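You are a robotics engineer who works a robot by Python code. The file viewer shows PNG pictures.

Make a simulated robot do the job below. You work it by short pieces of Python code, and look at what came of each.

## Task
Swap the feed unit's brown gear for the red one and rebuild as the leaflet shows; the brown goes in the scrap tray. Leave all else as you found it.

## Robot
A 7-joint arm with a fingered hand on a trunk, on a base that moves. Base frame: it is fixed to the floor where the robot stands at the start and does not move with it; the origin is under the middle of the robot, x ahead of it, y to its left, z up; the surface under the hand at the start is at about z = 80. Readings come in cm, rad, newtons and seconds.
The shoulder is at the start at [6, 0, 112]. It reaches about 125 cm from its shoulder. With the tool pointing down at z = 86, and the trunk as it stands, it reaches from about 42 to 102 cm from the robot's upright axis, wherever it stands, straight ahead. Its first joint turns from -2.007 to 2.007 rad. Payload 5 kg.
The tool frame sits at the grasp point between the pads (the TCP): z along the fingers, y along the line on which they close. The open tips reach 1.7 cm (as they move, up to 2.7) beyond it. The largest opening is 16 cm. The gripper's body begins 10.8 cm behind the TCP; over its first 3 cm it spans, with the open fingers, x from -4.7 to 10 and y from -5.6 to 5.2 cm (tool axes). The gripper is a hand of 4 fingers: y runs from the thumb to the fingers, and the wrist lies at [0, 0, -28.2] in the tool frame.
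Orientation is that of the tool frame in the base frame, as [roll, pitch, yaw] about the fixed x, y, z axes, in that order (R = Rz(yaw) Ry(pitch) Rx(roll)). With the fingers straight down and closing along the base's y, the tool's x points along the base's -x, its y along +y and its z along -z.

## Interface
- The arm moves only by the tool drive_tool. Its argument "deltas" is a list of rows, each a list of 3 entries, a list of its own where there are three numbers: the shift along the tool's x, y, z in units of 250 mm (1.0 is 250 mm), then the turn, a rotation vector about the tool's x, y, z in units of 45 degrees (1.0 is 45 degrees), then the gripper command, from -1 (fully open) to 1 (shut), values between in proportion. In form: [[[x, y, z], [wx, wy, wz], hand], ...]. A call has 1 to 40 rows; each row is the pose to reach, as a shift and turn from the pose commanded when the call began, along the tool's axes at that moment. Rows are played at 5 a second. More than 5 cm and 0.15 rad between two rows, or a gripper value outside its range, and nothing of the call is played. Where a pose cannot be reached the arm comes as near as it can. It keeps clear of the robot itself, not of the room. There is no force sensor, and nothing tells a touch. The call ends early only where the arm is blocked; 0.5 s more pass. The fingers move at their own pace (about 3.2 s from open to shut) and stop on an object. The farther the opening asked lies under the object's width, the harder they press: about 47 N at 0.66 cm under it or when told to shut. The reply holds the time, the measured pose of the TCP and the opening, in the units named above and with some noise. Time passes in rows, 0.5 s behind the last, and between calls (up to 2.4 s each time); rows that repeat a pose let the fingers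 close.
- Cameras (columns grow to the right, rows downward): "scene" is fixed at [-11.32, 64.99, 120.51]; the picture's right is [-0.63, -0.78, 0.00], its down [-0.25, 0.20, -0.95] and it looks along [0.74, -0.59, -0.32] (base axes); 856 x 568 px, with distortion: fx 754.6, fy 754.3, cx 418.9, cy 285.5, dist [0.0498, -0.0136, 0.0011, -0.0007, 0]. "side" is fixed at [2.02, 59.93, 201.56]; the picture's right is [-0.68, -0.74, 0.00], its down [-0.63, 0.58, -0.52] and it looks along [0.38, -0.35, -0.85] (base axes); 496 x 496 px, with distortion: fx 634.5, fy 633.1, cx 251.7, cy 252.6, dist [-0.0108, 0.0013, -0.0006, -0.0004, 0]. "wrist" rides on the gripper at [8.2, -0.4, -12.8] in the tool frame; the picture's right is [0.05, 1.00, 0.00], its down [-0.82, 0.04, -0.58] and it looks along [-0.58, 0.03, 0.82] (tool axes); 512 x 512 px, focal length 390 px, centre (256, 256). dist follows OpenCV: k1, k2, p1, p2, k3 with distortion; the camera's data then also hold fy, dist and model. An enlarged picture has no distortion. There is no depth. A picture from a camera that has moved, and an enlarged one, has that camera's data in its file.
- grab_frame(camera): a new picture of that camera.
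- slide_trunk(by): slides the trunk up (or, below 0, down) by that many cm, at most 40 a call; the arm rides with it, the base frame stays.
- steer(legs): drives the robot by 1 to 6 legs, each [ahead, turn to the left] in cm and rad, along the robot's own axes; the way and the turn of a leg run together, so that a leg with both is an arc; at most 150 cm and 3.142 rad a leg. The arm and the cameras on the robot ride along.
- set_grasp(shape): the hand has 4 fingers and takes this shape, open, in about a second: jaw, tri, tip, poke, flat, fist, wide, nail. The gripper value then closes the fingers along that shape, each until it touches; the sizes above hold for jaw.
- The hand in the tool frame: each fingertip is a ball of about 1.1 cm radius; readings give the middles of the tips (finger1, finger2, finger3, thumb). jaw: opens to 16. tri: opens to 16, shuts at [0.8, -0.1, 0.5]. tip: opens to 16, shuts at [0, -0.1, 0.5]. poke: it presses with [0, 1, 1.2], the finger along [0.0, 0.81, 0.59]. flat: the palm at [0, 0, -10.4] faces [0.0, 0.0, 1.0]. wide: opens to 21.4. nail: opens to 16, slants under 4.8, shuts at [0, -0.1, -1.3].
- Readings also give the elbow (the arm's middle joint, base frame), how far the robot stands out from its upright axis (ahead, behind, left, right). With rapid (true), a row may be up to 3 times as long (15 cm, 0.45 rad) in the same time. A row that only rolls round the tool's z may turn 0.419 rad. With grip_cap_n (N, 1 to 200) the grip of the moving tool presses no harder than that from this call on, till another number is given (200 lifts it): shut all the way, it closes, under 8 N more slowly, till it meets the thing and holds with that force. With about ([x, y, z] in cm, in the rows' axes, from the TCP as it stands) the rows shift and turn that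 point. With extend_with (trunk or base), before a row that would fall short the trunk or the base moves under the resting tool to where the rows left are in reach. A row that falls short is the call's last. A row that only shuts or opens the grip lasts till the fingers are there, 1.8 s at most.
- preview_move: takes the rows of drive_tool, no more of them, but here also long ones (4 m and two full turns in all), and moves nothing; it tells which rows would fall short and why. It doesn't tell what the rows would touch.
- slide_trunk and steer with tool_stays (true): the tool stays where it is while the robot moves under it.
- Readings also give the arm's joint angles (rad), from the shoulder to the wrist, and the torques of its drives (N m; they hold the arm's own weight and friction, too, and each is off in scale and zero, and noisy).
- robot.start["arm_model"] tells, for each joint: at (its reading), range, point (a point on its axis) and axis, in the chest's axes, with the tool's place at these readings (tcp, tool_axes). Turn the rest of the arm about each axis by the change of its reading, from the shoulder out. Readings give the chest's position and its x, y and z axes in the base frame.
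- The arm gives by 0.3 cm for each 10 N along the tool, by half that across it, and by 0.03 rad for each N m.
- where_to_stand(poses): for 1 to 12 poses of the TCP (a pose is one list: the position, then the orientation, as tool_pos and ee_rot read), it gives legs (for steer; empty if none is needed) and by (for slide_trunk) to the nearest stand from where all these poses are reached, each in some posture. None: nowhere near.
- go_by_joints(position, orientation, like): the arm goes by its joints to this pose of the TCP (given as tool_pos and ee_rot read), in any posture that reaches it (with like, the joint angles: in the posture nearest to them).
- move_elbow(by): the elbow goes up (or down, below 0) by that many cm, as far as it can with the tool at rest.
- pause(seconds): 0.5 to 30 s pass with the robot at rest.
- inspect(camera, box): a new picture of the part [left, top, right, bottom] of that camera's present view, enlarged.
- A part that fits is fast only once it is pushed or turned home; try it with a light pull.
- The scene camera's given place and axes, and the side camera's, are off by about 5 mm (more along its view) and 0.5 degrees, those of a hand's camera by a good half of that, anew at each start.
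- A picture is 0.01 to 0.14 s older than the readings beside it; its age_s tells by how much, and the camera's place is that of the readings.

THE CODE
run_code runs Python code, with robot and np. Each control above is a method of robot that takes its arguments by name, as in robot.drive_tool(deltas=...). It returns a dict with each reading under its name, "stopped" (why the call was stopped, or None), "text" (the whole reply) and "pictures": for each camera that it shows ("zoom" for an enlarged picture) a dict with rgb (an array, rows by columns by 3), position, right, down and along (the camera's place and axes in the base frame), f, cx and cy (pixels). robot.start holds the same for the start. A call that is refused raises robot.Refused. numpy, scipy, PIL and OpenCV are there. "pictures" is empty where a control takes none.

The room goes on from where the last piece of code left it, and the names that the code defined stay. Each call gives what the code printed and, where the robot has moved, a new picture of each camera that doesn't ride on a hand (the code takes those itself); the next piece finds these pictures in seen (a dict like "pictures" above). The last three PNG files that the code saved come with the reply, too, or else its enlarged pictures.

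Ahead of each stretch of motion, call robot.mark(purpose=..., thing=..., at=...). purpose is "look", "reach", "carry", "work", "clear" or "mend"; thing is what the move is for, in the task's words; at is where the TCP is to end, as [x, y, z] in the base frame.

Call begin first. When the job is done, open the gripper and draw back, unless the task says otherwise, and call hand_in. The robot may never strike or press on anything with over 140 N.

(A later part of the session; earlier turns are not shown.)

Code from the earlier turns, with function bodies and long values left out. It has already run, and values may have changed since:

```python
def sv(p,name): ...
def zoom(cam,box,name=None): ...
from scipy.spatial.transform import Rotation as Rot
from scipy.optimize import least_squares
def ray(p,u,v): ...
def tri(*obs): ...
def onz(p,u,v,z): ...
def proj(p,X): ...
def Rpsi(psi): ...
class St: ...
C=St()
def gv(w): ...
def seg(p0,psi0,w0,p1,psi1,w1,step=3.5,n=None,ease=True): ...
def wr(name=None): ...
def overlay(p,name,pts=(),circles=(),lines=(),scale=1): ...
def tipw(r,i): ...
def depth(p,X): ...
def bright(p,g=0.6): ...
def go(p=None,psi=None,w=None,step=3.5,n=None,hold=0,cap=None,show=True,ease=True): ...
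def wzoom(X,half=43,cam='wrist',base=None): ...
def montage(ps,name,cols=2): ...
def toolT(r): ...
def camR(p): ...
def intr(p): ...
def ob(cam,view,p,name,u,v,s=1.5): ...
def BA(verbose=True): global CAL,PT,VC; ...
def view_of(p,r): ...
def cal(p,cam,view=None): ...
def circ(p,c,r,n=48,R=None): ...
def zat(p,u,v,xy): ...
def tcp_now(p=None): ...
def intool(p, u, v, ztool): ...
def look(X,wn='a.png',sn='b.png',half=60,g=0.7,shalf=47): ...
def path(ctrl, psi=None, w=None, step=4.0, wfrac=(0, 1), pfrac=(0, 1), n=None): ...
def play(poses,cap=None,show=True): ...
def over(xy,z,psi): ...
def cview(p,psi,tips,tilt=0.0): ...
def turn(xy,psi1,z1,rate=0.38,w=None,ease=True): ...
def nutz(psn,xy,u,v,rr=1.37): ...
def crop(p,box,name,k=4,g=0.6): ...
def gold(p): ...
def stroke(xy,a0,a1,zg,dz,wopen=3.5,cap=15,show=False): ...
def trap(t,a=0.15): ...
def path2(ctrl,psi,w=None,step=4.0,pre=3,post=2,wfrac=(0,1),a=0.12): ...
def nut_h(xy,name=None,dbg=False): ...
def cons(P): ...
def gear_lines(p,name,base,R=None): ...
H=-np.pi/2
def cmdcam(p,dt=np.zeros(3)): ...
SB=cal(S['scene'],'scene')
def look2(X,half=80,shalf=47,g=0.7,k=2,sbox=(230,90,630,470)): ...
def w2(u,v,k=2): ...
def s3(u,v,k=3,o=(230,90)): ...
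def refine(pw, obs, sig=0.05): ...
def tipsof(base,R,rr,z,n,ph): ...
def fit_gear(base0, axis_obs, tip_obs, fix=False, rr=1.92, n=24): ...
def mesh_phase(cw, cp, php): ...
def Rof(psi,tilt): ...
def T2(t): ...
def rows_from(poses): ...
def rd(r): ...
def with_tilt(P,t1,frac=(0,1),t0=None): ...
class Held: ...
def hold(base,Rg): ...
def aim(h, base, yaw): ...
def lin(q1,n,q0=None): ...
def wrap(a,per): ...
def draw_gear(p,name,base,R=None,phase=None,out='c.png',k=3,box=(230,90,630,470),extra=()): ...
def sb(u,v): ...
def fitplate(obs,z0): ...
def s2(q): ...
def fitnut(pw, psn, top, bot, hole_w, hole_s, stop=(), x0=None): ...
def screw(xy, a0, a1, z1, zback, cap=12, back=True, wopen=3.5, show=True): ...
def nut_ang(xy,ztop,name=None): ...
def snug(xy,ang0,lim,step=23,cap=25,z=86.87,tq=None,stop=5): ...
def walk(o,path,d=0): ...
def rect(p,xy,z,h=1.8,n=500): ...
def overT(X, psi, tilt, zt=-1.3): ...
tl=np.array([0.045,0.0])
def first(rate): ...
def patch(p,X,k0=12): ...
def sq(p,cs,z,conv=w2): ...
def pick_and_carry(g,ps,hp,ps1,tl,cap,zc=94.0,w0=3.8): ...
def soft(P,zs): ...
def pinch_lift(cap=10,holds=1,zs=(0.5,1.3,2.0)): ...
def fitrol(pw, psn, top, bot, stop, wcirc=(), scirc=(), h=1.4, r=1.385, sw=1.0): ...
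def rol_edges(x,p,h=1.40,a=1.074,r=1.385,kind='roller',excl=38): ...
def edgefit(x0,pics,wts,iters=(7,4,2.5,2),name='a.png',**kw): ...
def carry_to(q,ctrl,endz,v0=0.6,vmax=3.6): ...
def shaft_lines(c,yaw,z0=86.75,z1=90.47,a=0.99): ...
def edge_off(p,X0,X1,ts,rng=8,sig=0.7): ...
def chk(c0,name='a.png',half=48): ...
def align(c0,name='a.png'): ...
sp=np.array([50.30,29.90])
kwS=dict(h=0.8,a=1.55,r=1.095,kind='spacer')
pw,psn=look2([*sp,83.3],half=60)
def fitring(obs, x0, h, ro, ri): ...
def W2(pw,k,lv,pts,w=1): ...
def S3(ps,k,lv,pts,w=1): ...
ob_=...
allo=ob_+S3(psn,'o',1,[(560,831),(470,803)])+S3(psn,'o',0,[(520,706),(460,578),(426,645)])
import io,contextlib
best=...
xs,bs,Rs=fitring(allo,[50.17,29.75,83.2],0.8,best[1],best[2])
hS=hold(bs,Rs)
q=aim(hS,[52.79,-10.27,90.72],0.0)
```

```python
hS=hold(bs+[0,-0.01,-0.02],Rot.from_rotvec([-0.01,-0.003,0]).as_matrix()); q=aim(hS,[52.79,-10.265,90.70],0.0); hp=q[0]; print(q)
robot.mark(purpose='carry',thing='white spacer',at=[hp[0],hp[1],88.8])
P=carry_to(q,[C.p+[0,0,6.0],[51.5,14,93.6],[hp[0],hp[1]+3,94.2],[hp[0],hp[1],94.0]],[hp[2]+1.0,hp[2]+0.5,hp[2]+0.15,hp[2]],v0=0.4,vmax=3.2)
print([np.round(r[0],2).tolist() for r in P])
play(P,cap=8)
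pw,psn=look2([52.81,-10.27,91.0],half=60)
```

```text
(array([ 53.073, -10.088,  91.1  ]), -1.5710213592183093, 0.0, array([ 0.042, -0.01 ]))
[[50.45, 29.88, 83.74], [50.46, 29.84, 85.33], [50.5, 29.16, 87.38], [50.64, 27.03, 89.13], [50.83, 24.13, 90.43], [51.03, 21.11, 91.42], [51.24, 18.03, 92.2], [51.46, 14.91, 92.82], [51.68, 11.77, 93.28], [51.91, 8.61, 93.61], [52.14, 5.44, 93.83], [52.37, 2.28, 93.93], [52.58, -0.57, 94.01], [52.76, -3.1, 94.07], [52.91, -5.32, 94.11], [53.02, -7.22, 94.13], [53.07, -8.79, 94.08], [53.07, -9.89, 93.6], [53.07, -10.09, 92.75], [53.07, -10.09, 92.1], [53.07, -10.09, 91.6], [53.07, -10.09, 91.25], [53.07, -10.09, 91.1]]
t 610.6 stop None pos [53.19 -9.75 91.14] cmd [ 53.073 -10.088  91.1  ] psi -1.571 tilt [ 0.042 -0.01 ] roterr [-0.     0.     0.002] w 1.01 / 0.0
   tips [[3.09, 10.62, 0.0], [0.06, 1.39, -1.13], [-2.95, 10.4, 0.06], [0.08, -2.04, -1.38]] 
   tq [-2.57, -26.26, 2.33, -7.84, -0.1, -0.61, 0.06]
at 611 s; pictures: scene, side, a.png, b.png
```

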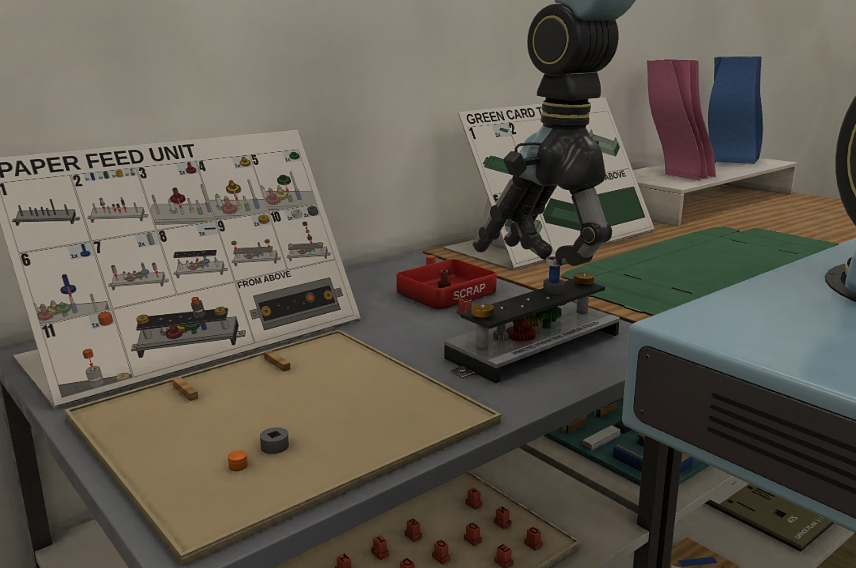

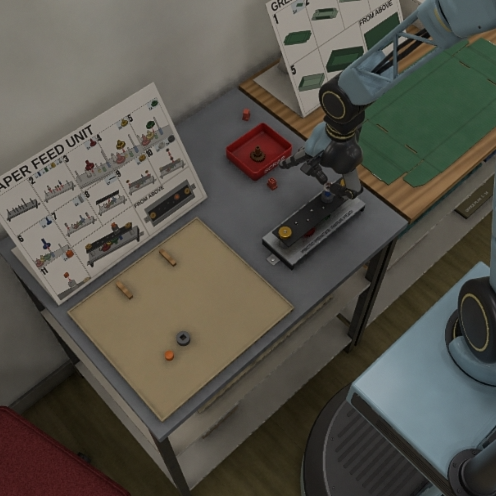

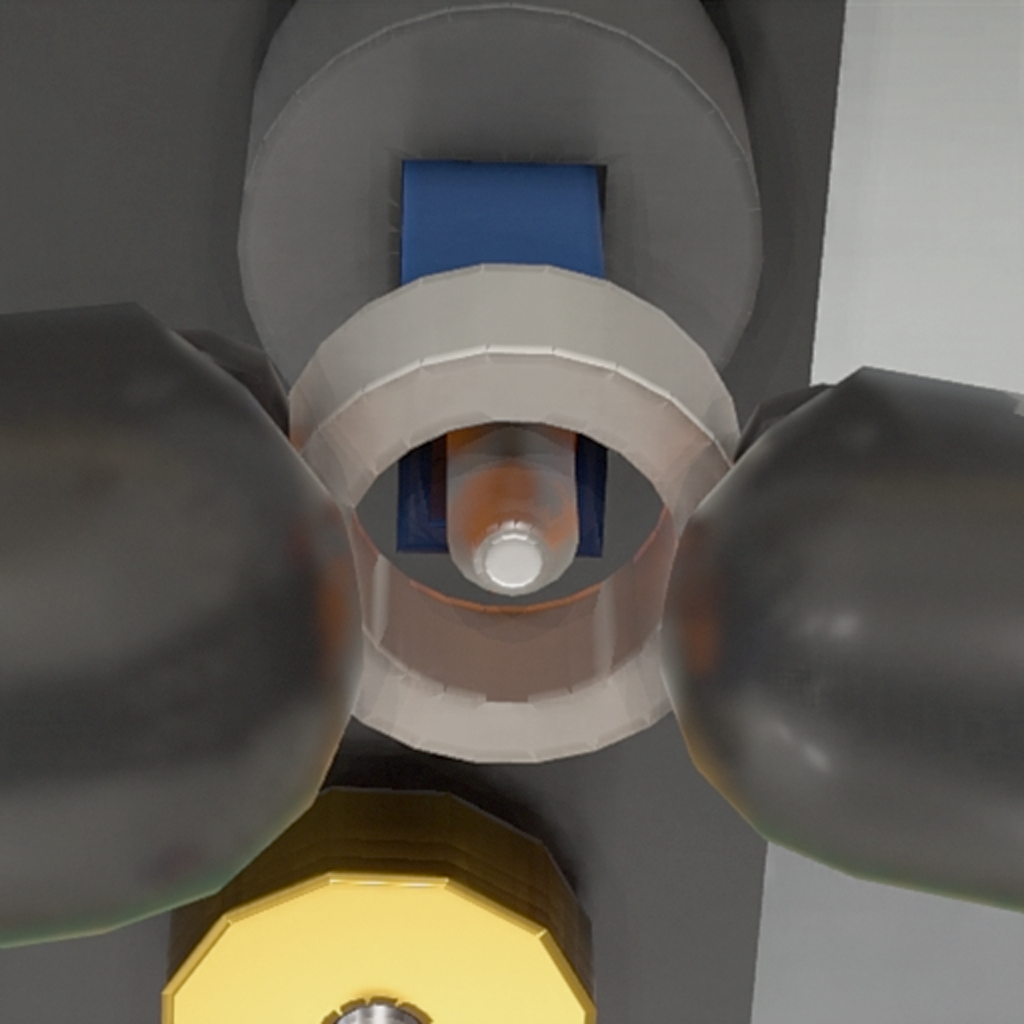

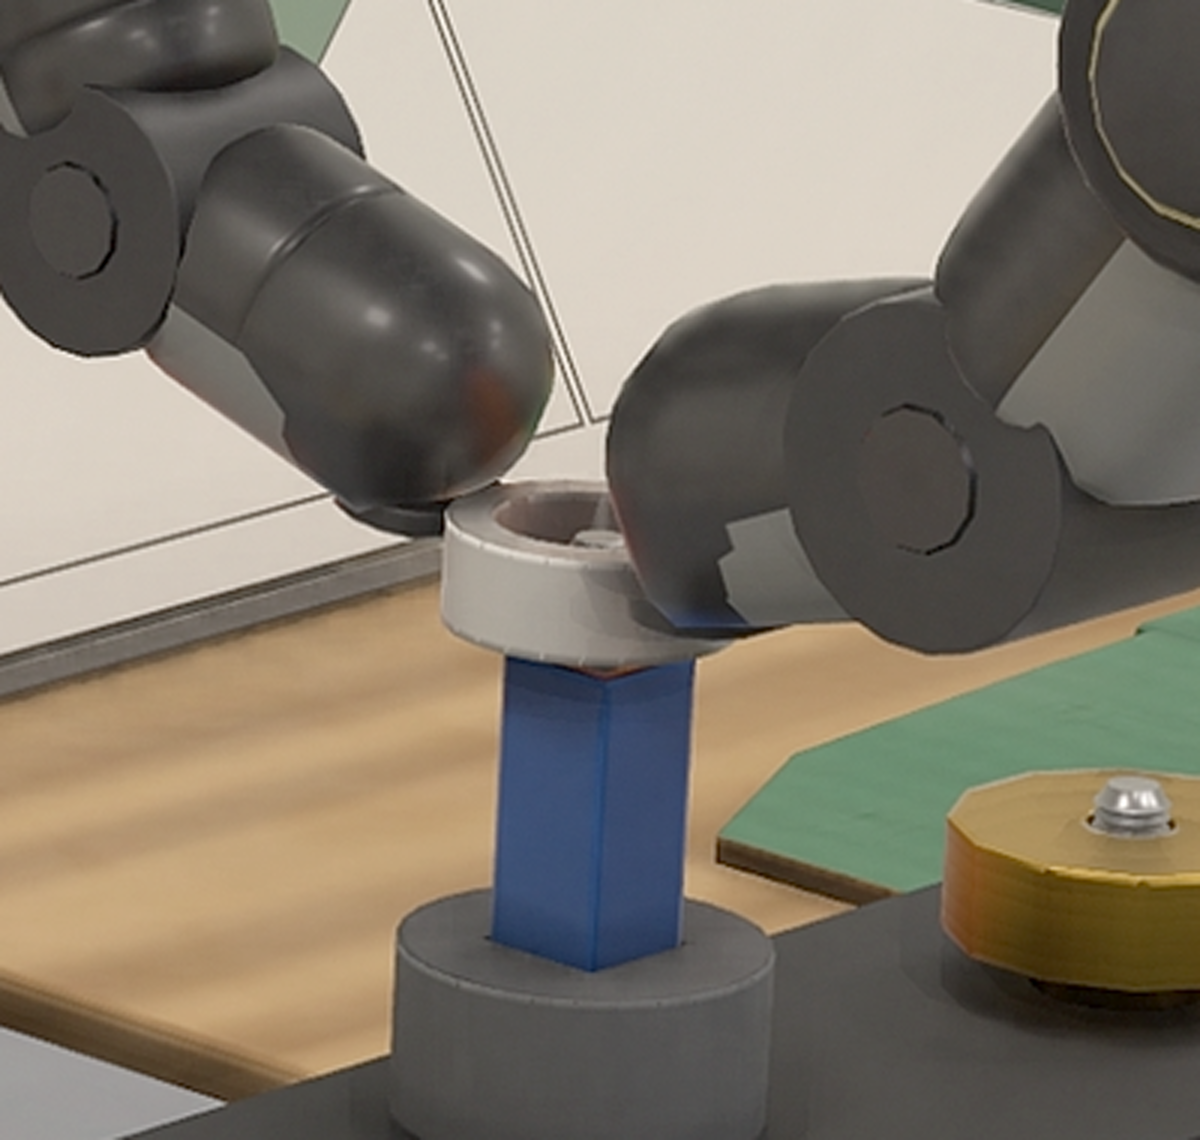

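```python
ob_=W2(pw,'o',1,[(517,264),(358,308),(660,314),(290,392),(736,420)])+W2(pw,'o',0,[(517,346),(360,392),(670,402),(512,763),(362,718),(652,716)])+W2(pw,'i',0,[(515,422),(400,456),(627,455),(510,702),(400,668),(610,674)])+W2(pw,'i',1,[(508,612),(410,584),(600,587)])
os2=S3(psn,'o',1,[(590,668),(480,648),(441,615)])+S3(psn,'o',0,[(560,561),(470,541),(560,480),(444,520)])
xs,bs,Rs=fitring(ob_+os2,[52.8,-10.2,91.5],0.8,1.08,0.75)
for dz in (-0.04,0,0.04):
    a=onz(pw,*w2(397,550),90.47+dz); b_=onz(pw,*w2(603,557),90.47+dz); print(dz,(a+b_)[:2]/2+[0,0.495]-bs[:2],onz(pw,*w2(513,561),91.31+dz)[:2]-bs[:2])
L=shaft_lines(bs[:2],0.004); d=bs[:2]-psn['position'][:2]; d/=np.linalg.norm(d); left=np.array([-d[1],d[0],0])
print('scene shaft',[edge_off(psn,*L[i],np.linspace(0.7,0.9,6),rng=9) for i in (0,2)],'ring left',edge_off(psn,bs+left*1.08,xs[:3]+left*1.08,np.linspace(0.1,0.5,6),rng=5))
```

```text
top [ 52.783 -10.251  91.475] tilt [-0.014  0.004] res [ 0.2  1.8 -0.3  1.   1.2  1.1  0.7 -1.4  0.6 -0.7 -2.3 -3.1 -1.6 -0.  -0.4 -0.1 -0.1  1.2  1.   1.3  0.3  0.4  3.1  0.2  1.3 -0.6  3.3] base [ 52.78  -10.262  90.675] tool [-0.178 -0.311  0.411]
-0.04 [-0.016 -0.098] [ 0.019 -0.105]
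0 [-0.017 -0.073] [ 0.018 -0.08 ]
0.04 [-0.018 -0.048] [ 0.016 -0.055]
scene shaft [np.float64(0.034), np.float64(0.022)] ring left -0.08
at 611 s; pictures: none, as the robot has not moved
```

```python
robot.mark(purpose='work',thing='white spacer',at=[C.p[0],C.p[1]-0.12,88.8])
g=C.p+[-0.015,-0.115,0]; t=T2(C.tilt)
play([(g+[0,0,dz],C.psi,0.0,t) for dz in (-0.02,-0.12,-0.25,-0.4)],cap=8)
pw,psn=look2([52.81,-10.27,90.6],half=60)
```

```text
t 611.9 stop None pos [ 53.2  -10.02  90.74] cmd [ 53.058 -10.203  90.7  ] psi -1.571 tilt [ 0.042 -0.01 ] roterr [-0.     0.     0.002] w 1.05 / 0.0
   tips [[3.09, 10.62, 0.0], [0.06, 1.39, -1.13], [-2.95, 10.4, 0.06], [0.08, -2.04, -1.38]] 
   tq [-1.64, -25.47, 1.51, -8.52, -0.08, -0.4, 0.09]
at 612 s; pictures: scene, side, a.png, b.png
```

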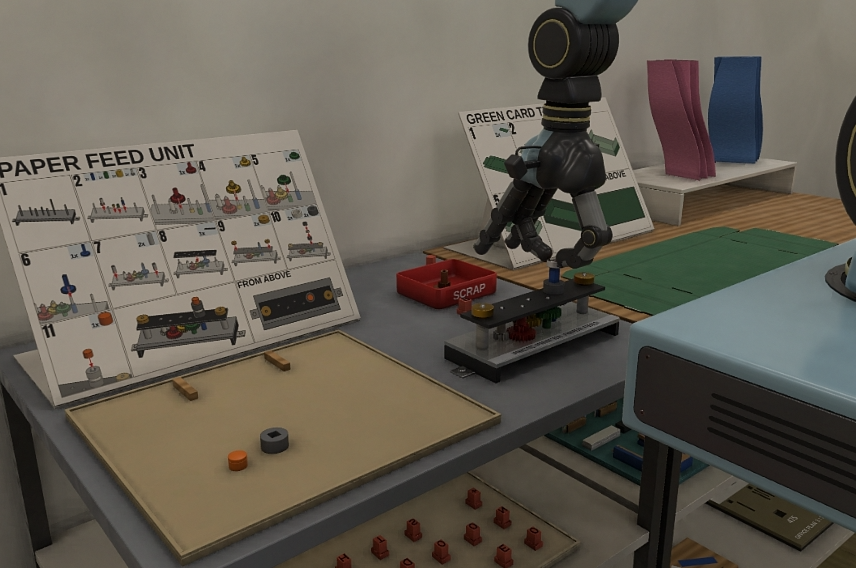

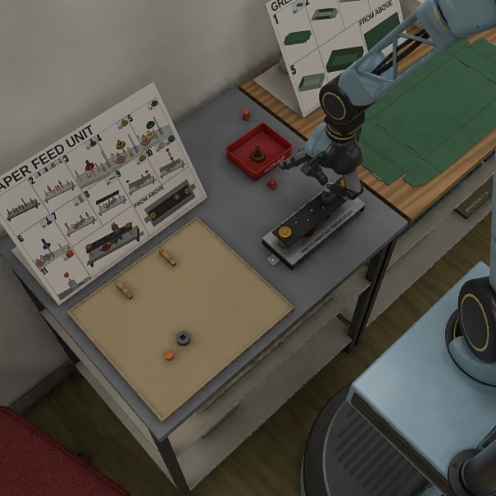

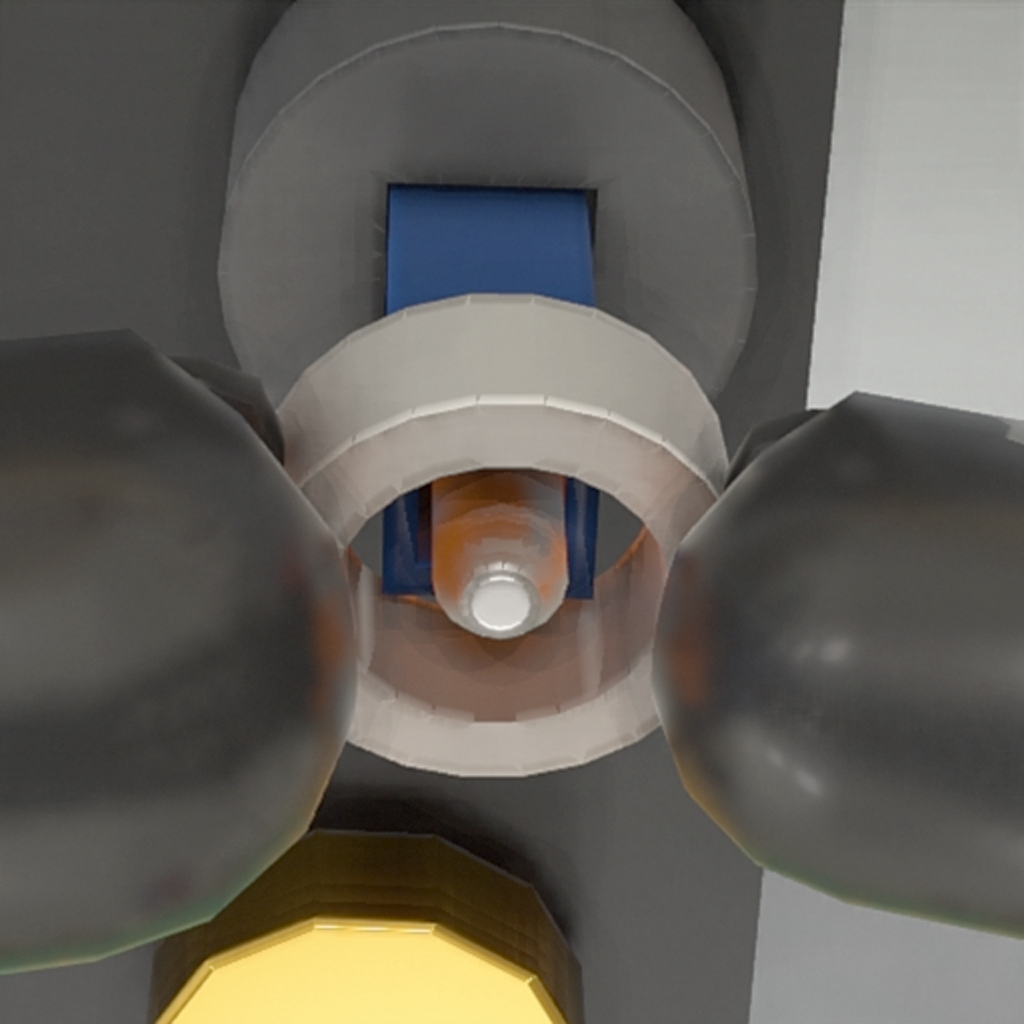

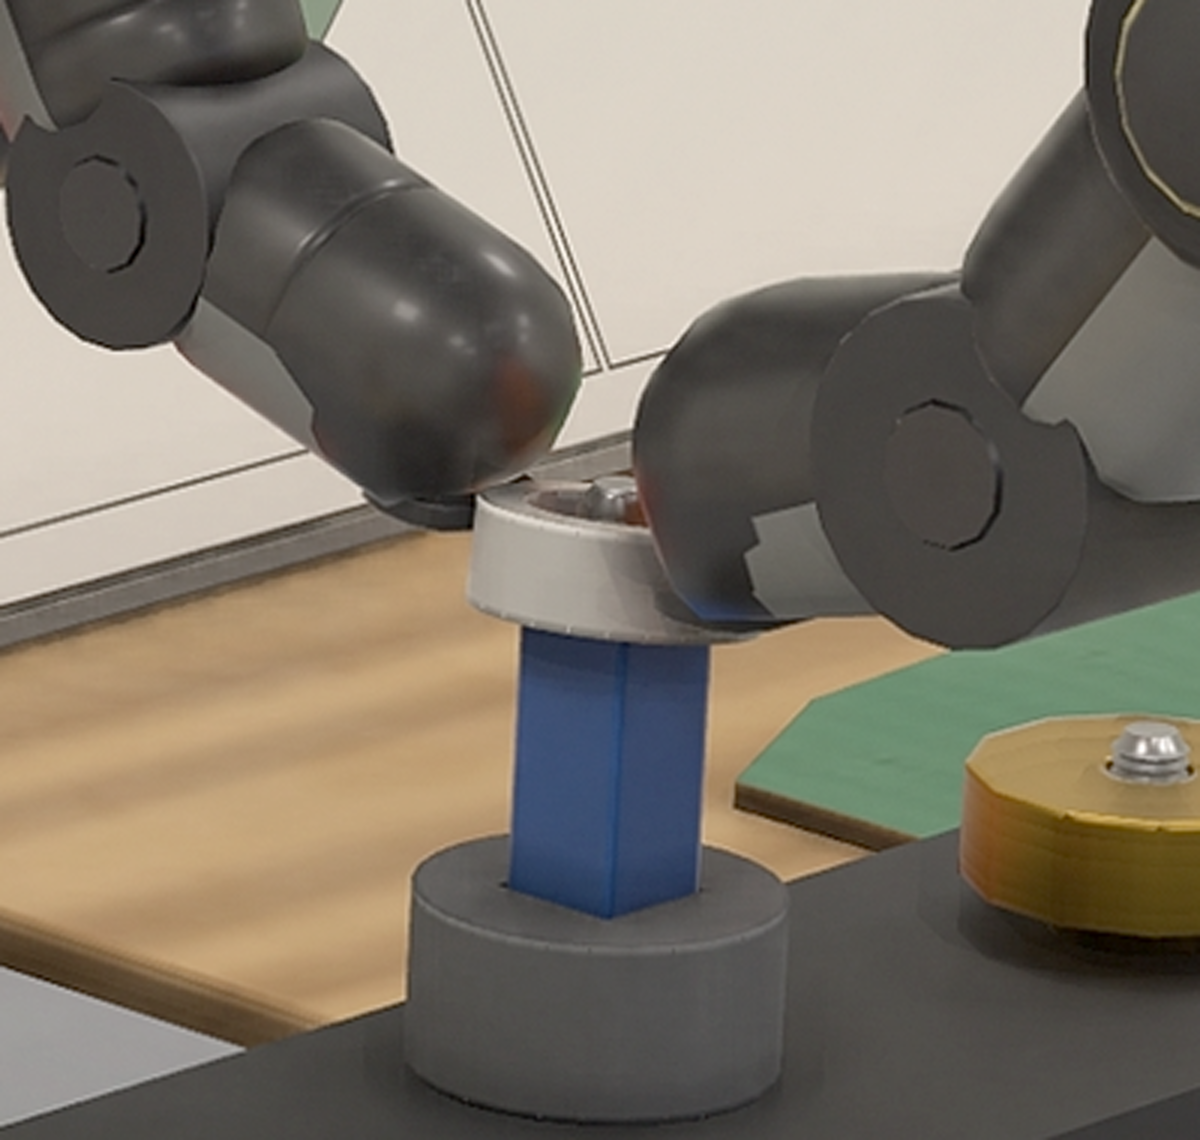

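```python
ob_=W2(pw,'o',1,[(500,293),(345,336),(645,340),(280,412),(722,442)])+W2(pw,'o',0,[(510,395),(355,438),(662,442),(505,777),(352,742),(645,733)])+W2(pw,'i',0,[(510,468),(395,501),(620,501),(505,721),(400,692),(600,695)])+W2(pw,'i',1,[(385,594),(620,570),(352,555)])
os2=S3(psn,'o',1,[(660,646),(520,624),(467,598)])+S3(psn,'o',0,[(620,536),(500,512),(476,495)])
xs,bs,Rs=fitring(ob_+os2,[52.78,-10.4,91.2],0.8,1.08,0.75)
a=onz(pw,*w2(383,595),90.44); b_=onz(pw,*w2(593,599),90.44); sc=(a+b_)/2+[0,0.495,0]; print('shaft',sc)
for i,j in ((1,1),(-1,1),(-1,-1),(1,-1)):
    v=Rs.T@(sc+[i*0.495,j*0.495,0]-bs); print((i,j),'r',np.linalg.norm(v[:2]).round(3),'z',v[2].round(3))
```

```text
top [ 52.765 -10.379  91.127] tilt [0.109 0.039] res [ 0.3  1.5 -1.9 -0.6 -0.   1.8  1.3  0.  -0.6 -0.3 -1.7 -3.3 -2.8 -1.8 -1.9 -4.  -0.9  3.8  2.5  0.7  0.6 -0.6  2.6  0.5  0.6  2.7] base [ 52.734 -10.292  90.332] tool [-0.092 -0.34   0.353]
shaft [ 52.723 -10.318  90.44 ]
(1, 1) r 0.679 z 0.075
(-1, 1) r 0.697 z 0.036
(-1, -1) r 0.72 z 0.144
(1, -1) r 0.696 z 0.183
at 612 s; pictures: none, as the robot has not moved
```

```python
g=C.p.copy()
play([(g+np.array(d),C.psi,0.0,t) for d in ((-0.025,0.035,0.0),(-0.04,0.06,-0.05),(-0.04,0.06,-0.15),(-0.035,0.05,-0.25))],cap=8)
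pw,psn=look2([52.81,-10.27,90.4],half=60)
```

```text
t 613.1 stop None pos [53.07 -9.94 90.55] cmd [ 53.023 -10.153  90.45 ] psi -1.571 tilt [ 0.042 -0.01 ] roterr [ 0.001 -0.003  0.001] w 1.04 / 0.0
   tips [[3.09, 10.62, 0.0], [0.06, 1.39, -1.13], [-2.95, 10.4, 0.06], [0.08, -2.04, -1.38]] 
   tq [-1.38, -25.99, 1.56, -7.6, -0.07, -0.08, 0.06]
at 613 s; pictures: scene, side, a.png, b.png
```

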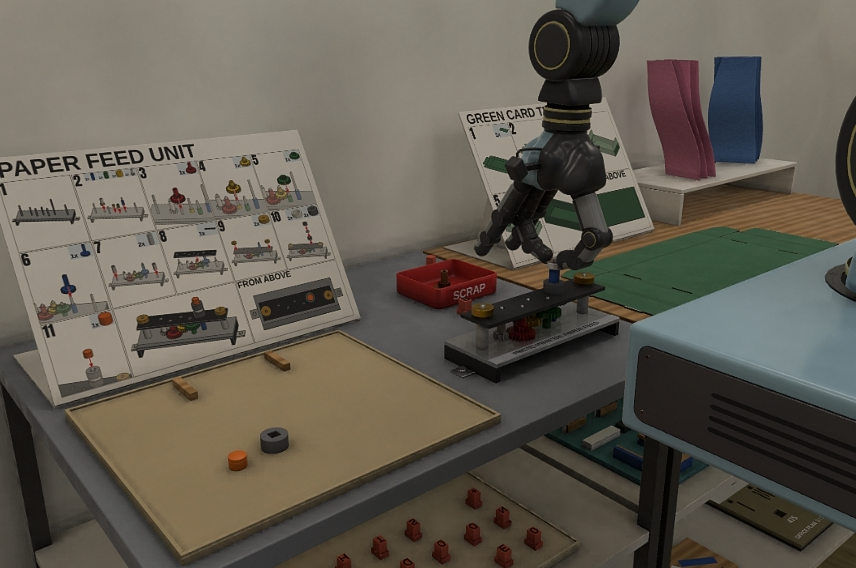

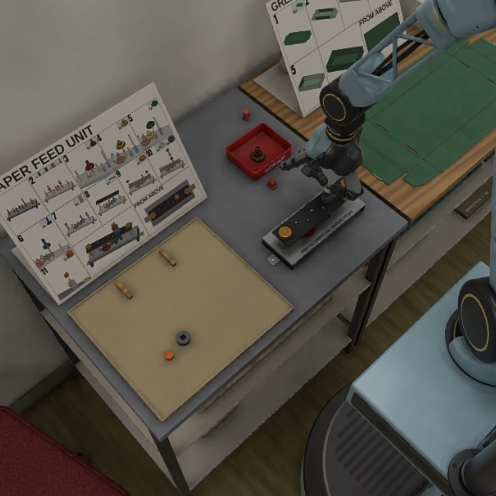

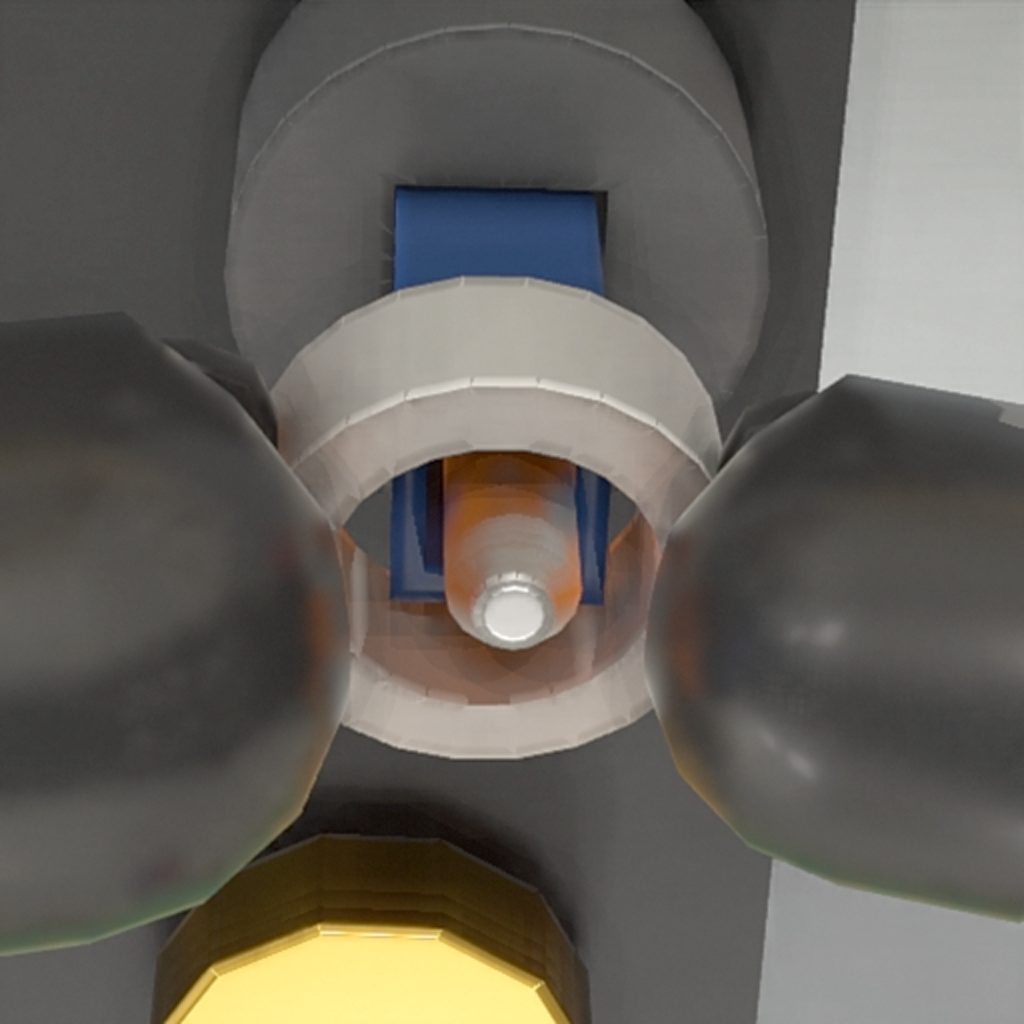

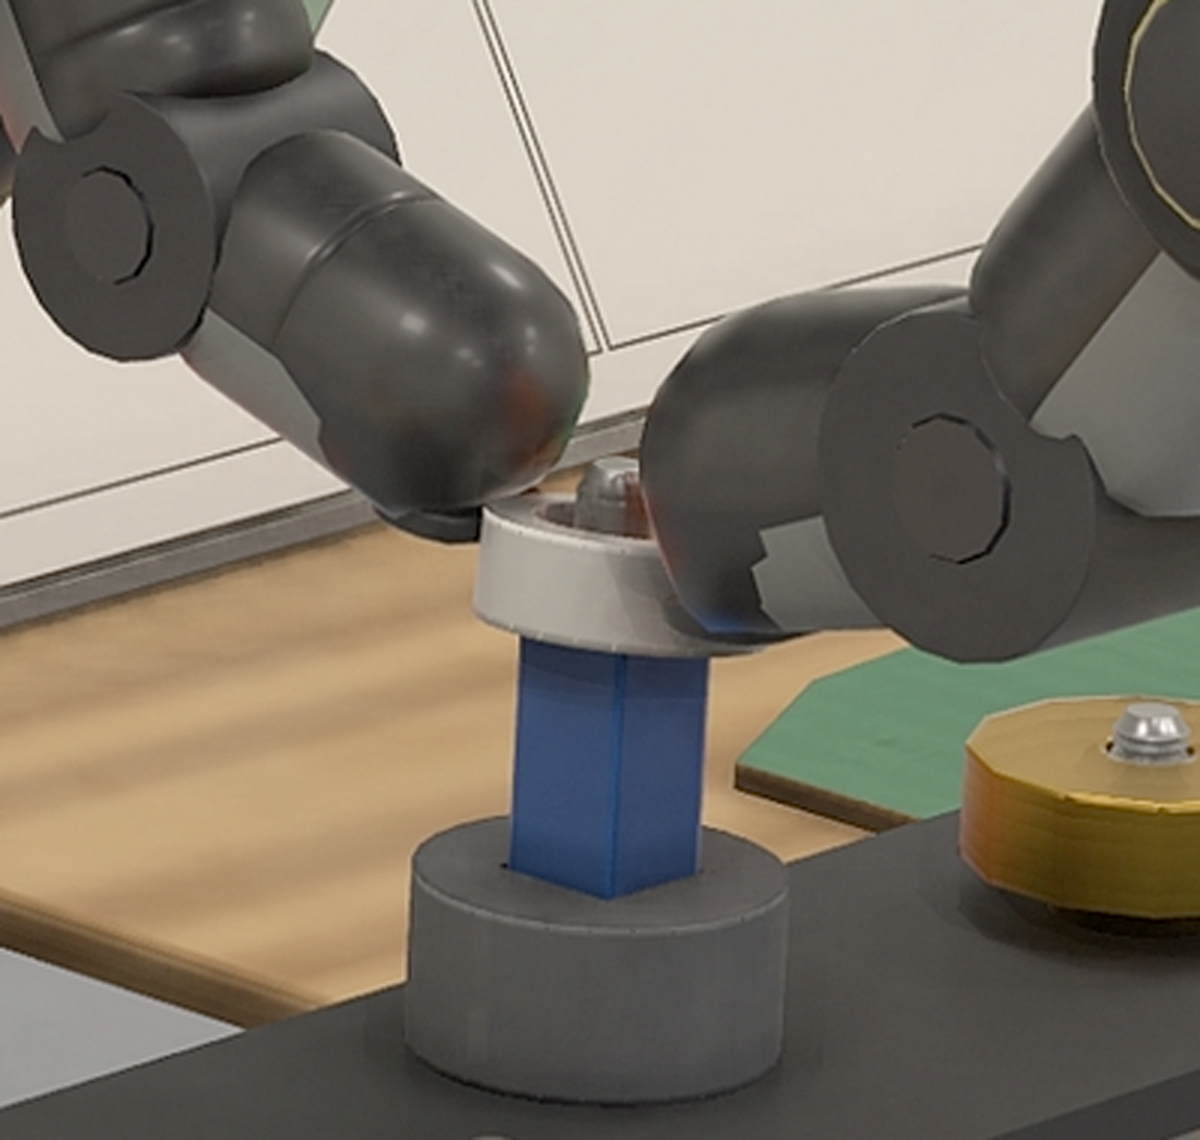

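```python
g=C.p+[0.01,0.03,0]
play([(np.r_[g[:2],z],C.psi,0.0,t) for z in (90.25,89.95,89.6,89.2,88.9,88.72)],cap=8)
pw,psn=look2([52.81,-10.27,89.0],half=70)
```

```text
t 614.7 stop None pos [ 53.07 -10.1   88.7 ] cmd [ 53.033 -10.123  88.72 ] psi -1.571 tilt [ 0.042 -0.01 ] roterr [0.001 0.    0.004] w 1.01 / 0.0
   tips [[2.98, 10.79, -0.06], [-0.01, 1.51, -1.02], [-2.99, 10.23, 0.15], [0.08, -2.04, -1.38]] 
   tq [-1.99, -27.32, 2.61, -7.66, -0.09, -0.46, -0.06]
at 615 s; pictures: scene, side, a.png, b.png
```

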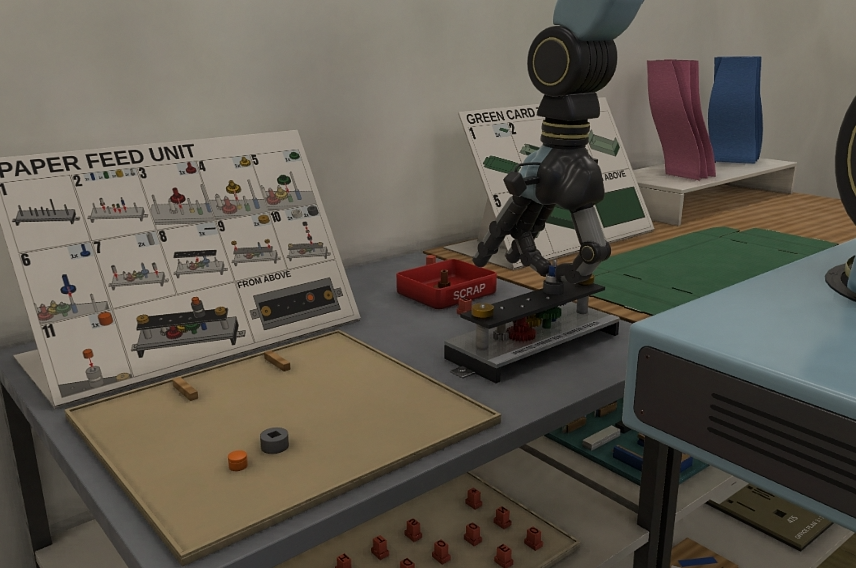

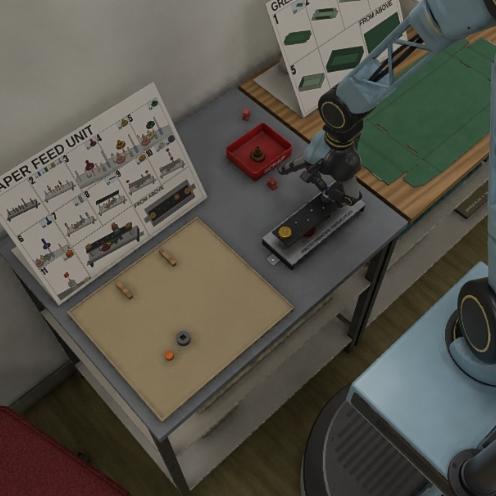

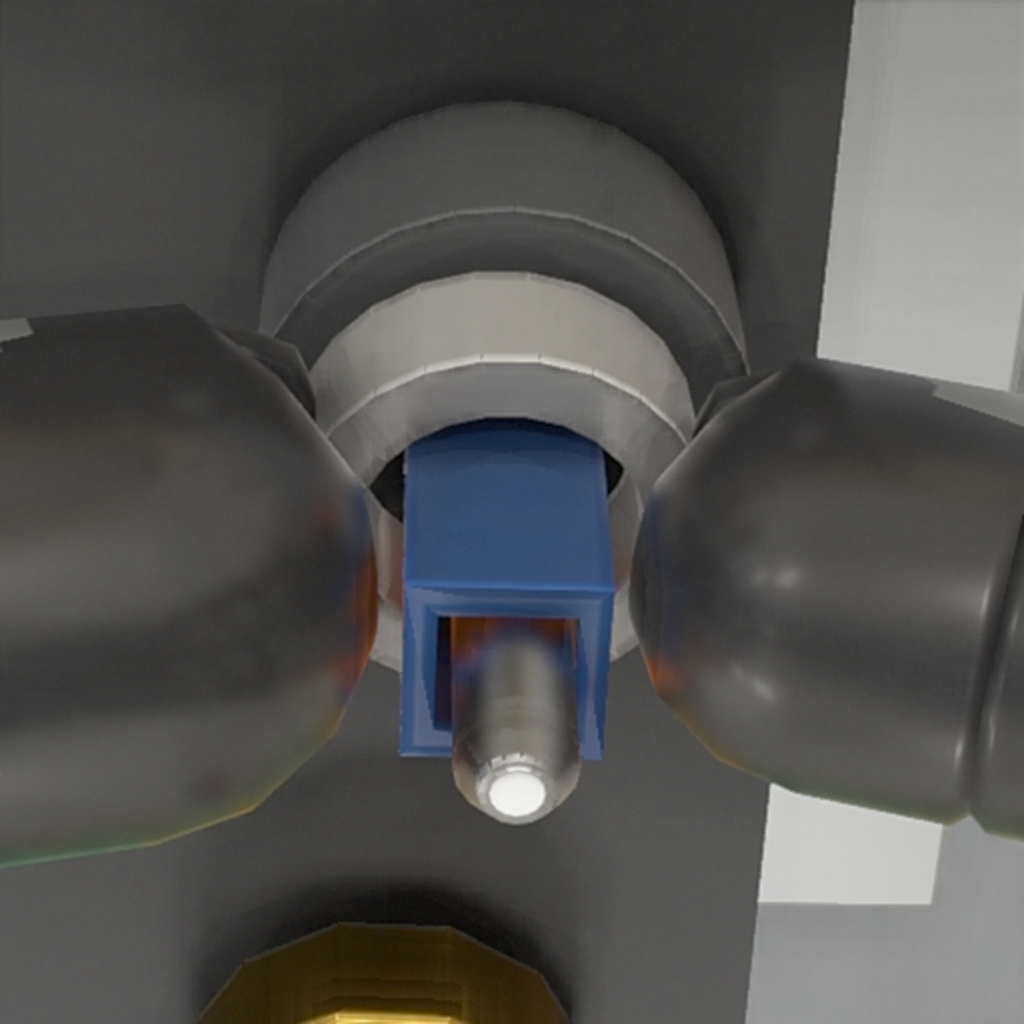

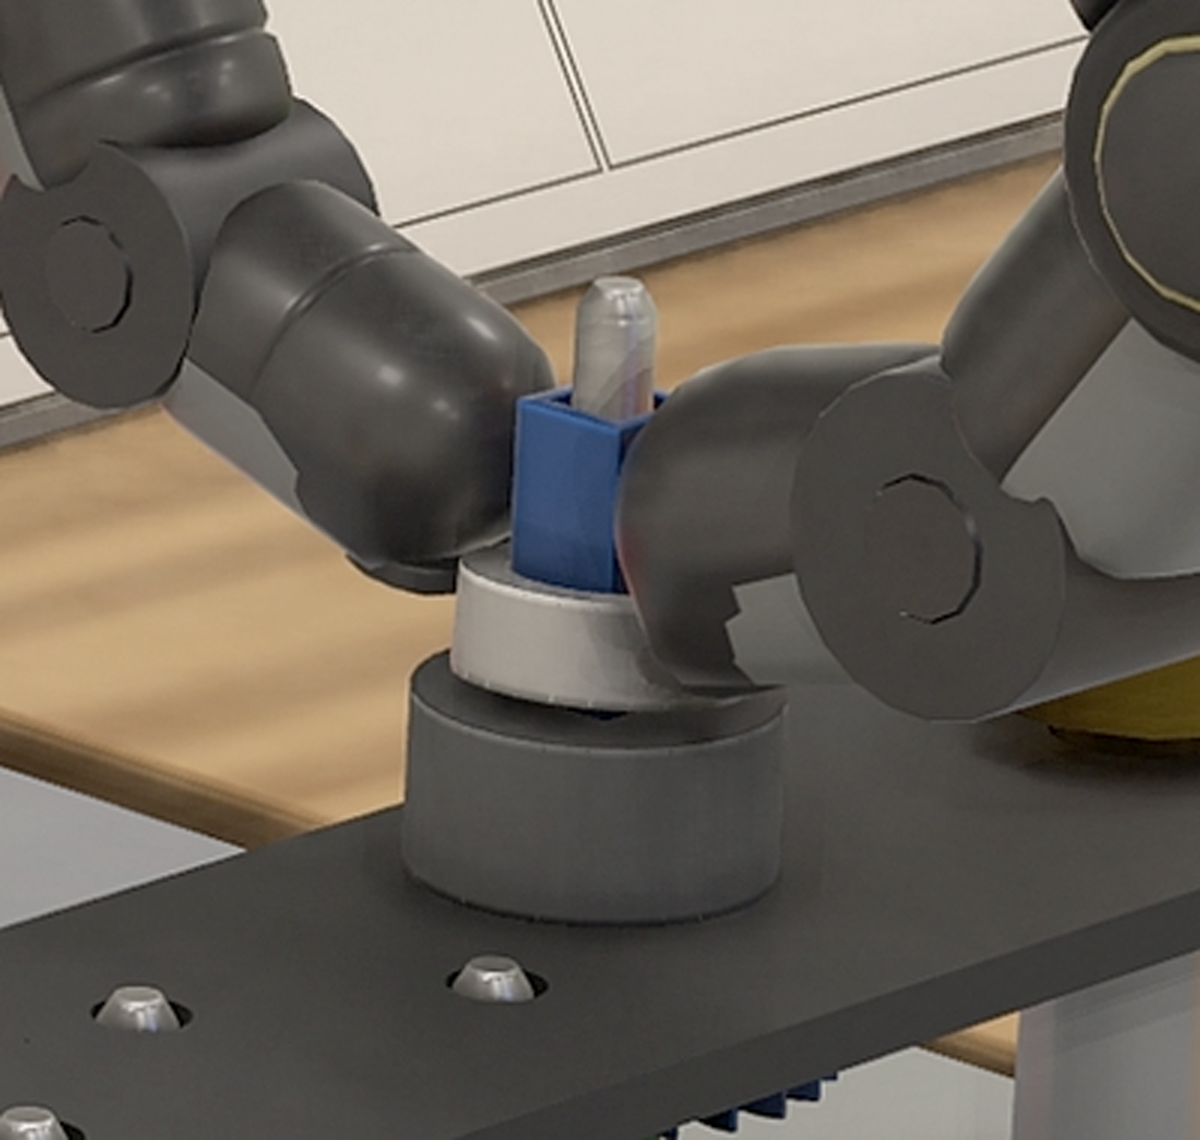

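```python
robot.mark(purpose='clear',thing='white spacer',at=[53.0,-10.1,93.0])
play([(C.p.copy(),C.psi,3.2,t)],cap=8,show=False)
ps=H+np.radians(1.1); gp=overT([50.37,34.06,80.78],ps,tl); print(gp)
robot.mark(purpose='reach',thing='second roller',at=gp.tolist())
P=path([C.p+[0,0,4.5],[52.6,-5,93.6],[51,20,92.5],gp+[0,0,6.5],gp],ps,3.8,step=3.8,pfrac=(0.2,0.75),wfrac=(0.0,0.3))
P=with_tilt(P,tl,(0.3,0.8)); print(len(P),[np.round(q[0],1).tolist() for q in P])
assert all(q[0][2]>92.0 or abs(q[0][1]-C.p[1])<0.9 for q in P if q[0][1]<-7.5)
play(P,cap=10)
pw,psn=look2([50.37,34.06,81.8],half=70)
PZs=cal(wzoom([52.8,-10.27,88.8],47,'scene',SB),'scene'); crop(PZs,(230,90,630,470),'c.png',k=2,g=0.7)
x,base,Rr=edgefit([50.37,34.06,82.23,0,0,np.radians(1.3)],[pw],[1.0],name=None,iters=(12,7,4,2,2)); print(Rof(C.psi,C.tilt).T@(x[:3]-C.p))
```

```text
[50.559 34.044 80.78 ]
22 [[53.0, -10.1, 89.0], [53.0, -10.1, 90.0], [53.0, -10.0, 91.5], [52.9, -9.0, 93.0], [52.7, -6.7, 93.4], [52.6, -3.9, 93.4], [52.3, -0.9, 93.4], [52.1, 2.4, 93.3], [51.9, 5.9, 93.1], [51.7, 9.5, 92.9], [51.5, 13.2, 92.7], [51.2, 16.8, 92.3], [51.1, 20.4, 91.7], [50.9, 23.8, 90.9], [50.8, 26.9, 89.9], [50.7, 29.8, 88.7], [50.6, 32.1, 87.3], [50.6, 33.6, 85.4], [50.6, 34.0, 83.5], [50.6, 34.0, 82.0], [50.6, 34.0, 81.1], [50.6, 34.0, 80.8]]
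t 621.6 stop None pos [50.65 34.22 80.79] cmd [50.559 34.044 80.78 ] psi -1.552 tilt [0.045 0.   ] roterr [-0.     0.005 -0.004] w 3.61 / 3.8
   tips [[2.98, 12.19, -1.19], [-0.01, 2.92, -1.25], [-3.03, 12.53, -1.58], [0.01, -3.19, -1.43]] 
   tq [-1.8, -35.45, 3.25, -6.44, 0.0, -0.53, 0.01]
top [50.303 34.025 82.23 ] tilt [-0.005 -0.002] yaw 0.97 n 97 med 0.21 base [50.306 34.018 80.83 ]
[-0.014 -0.19  -1.46 ]
at 622 s; pictures: scene, side, a.png, b.png, c.png
```

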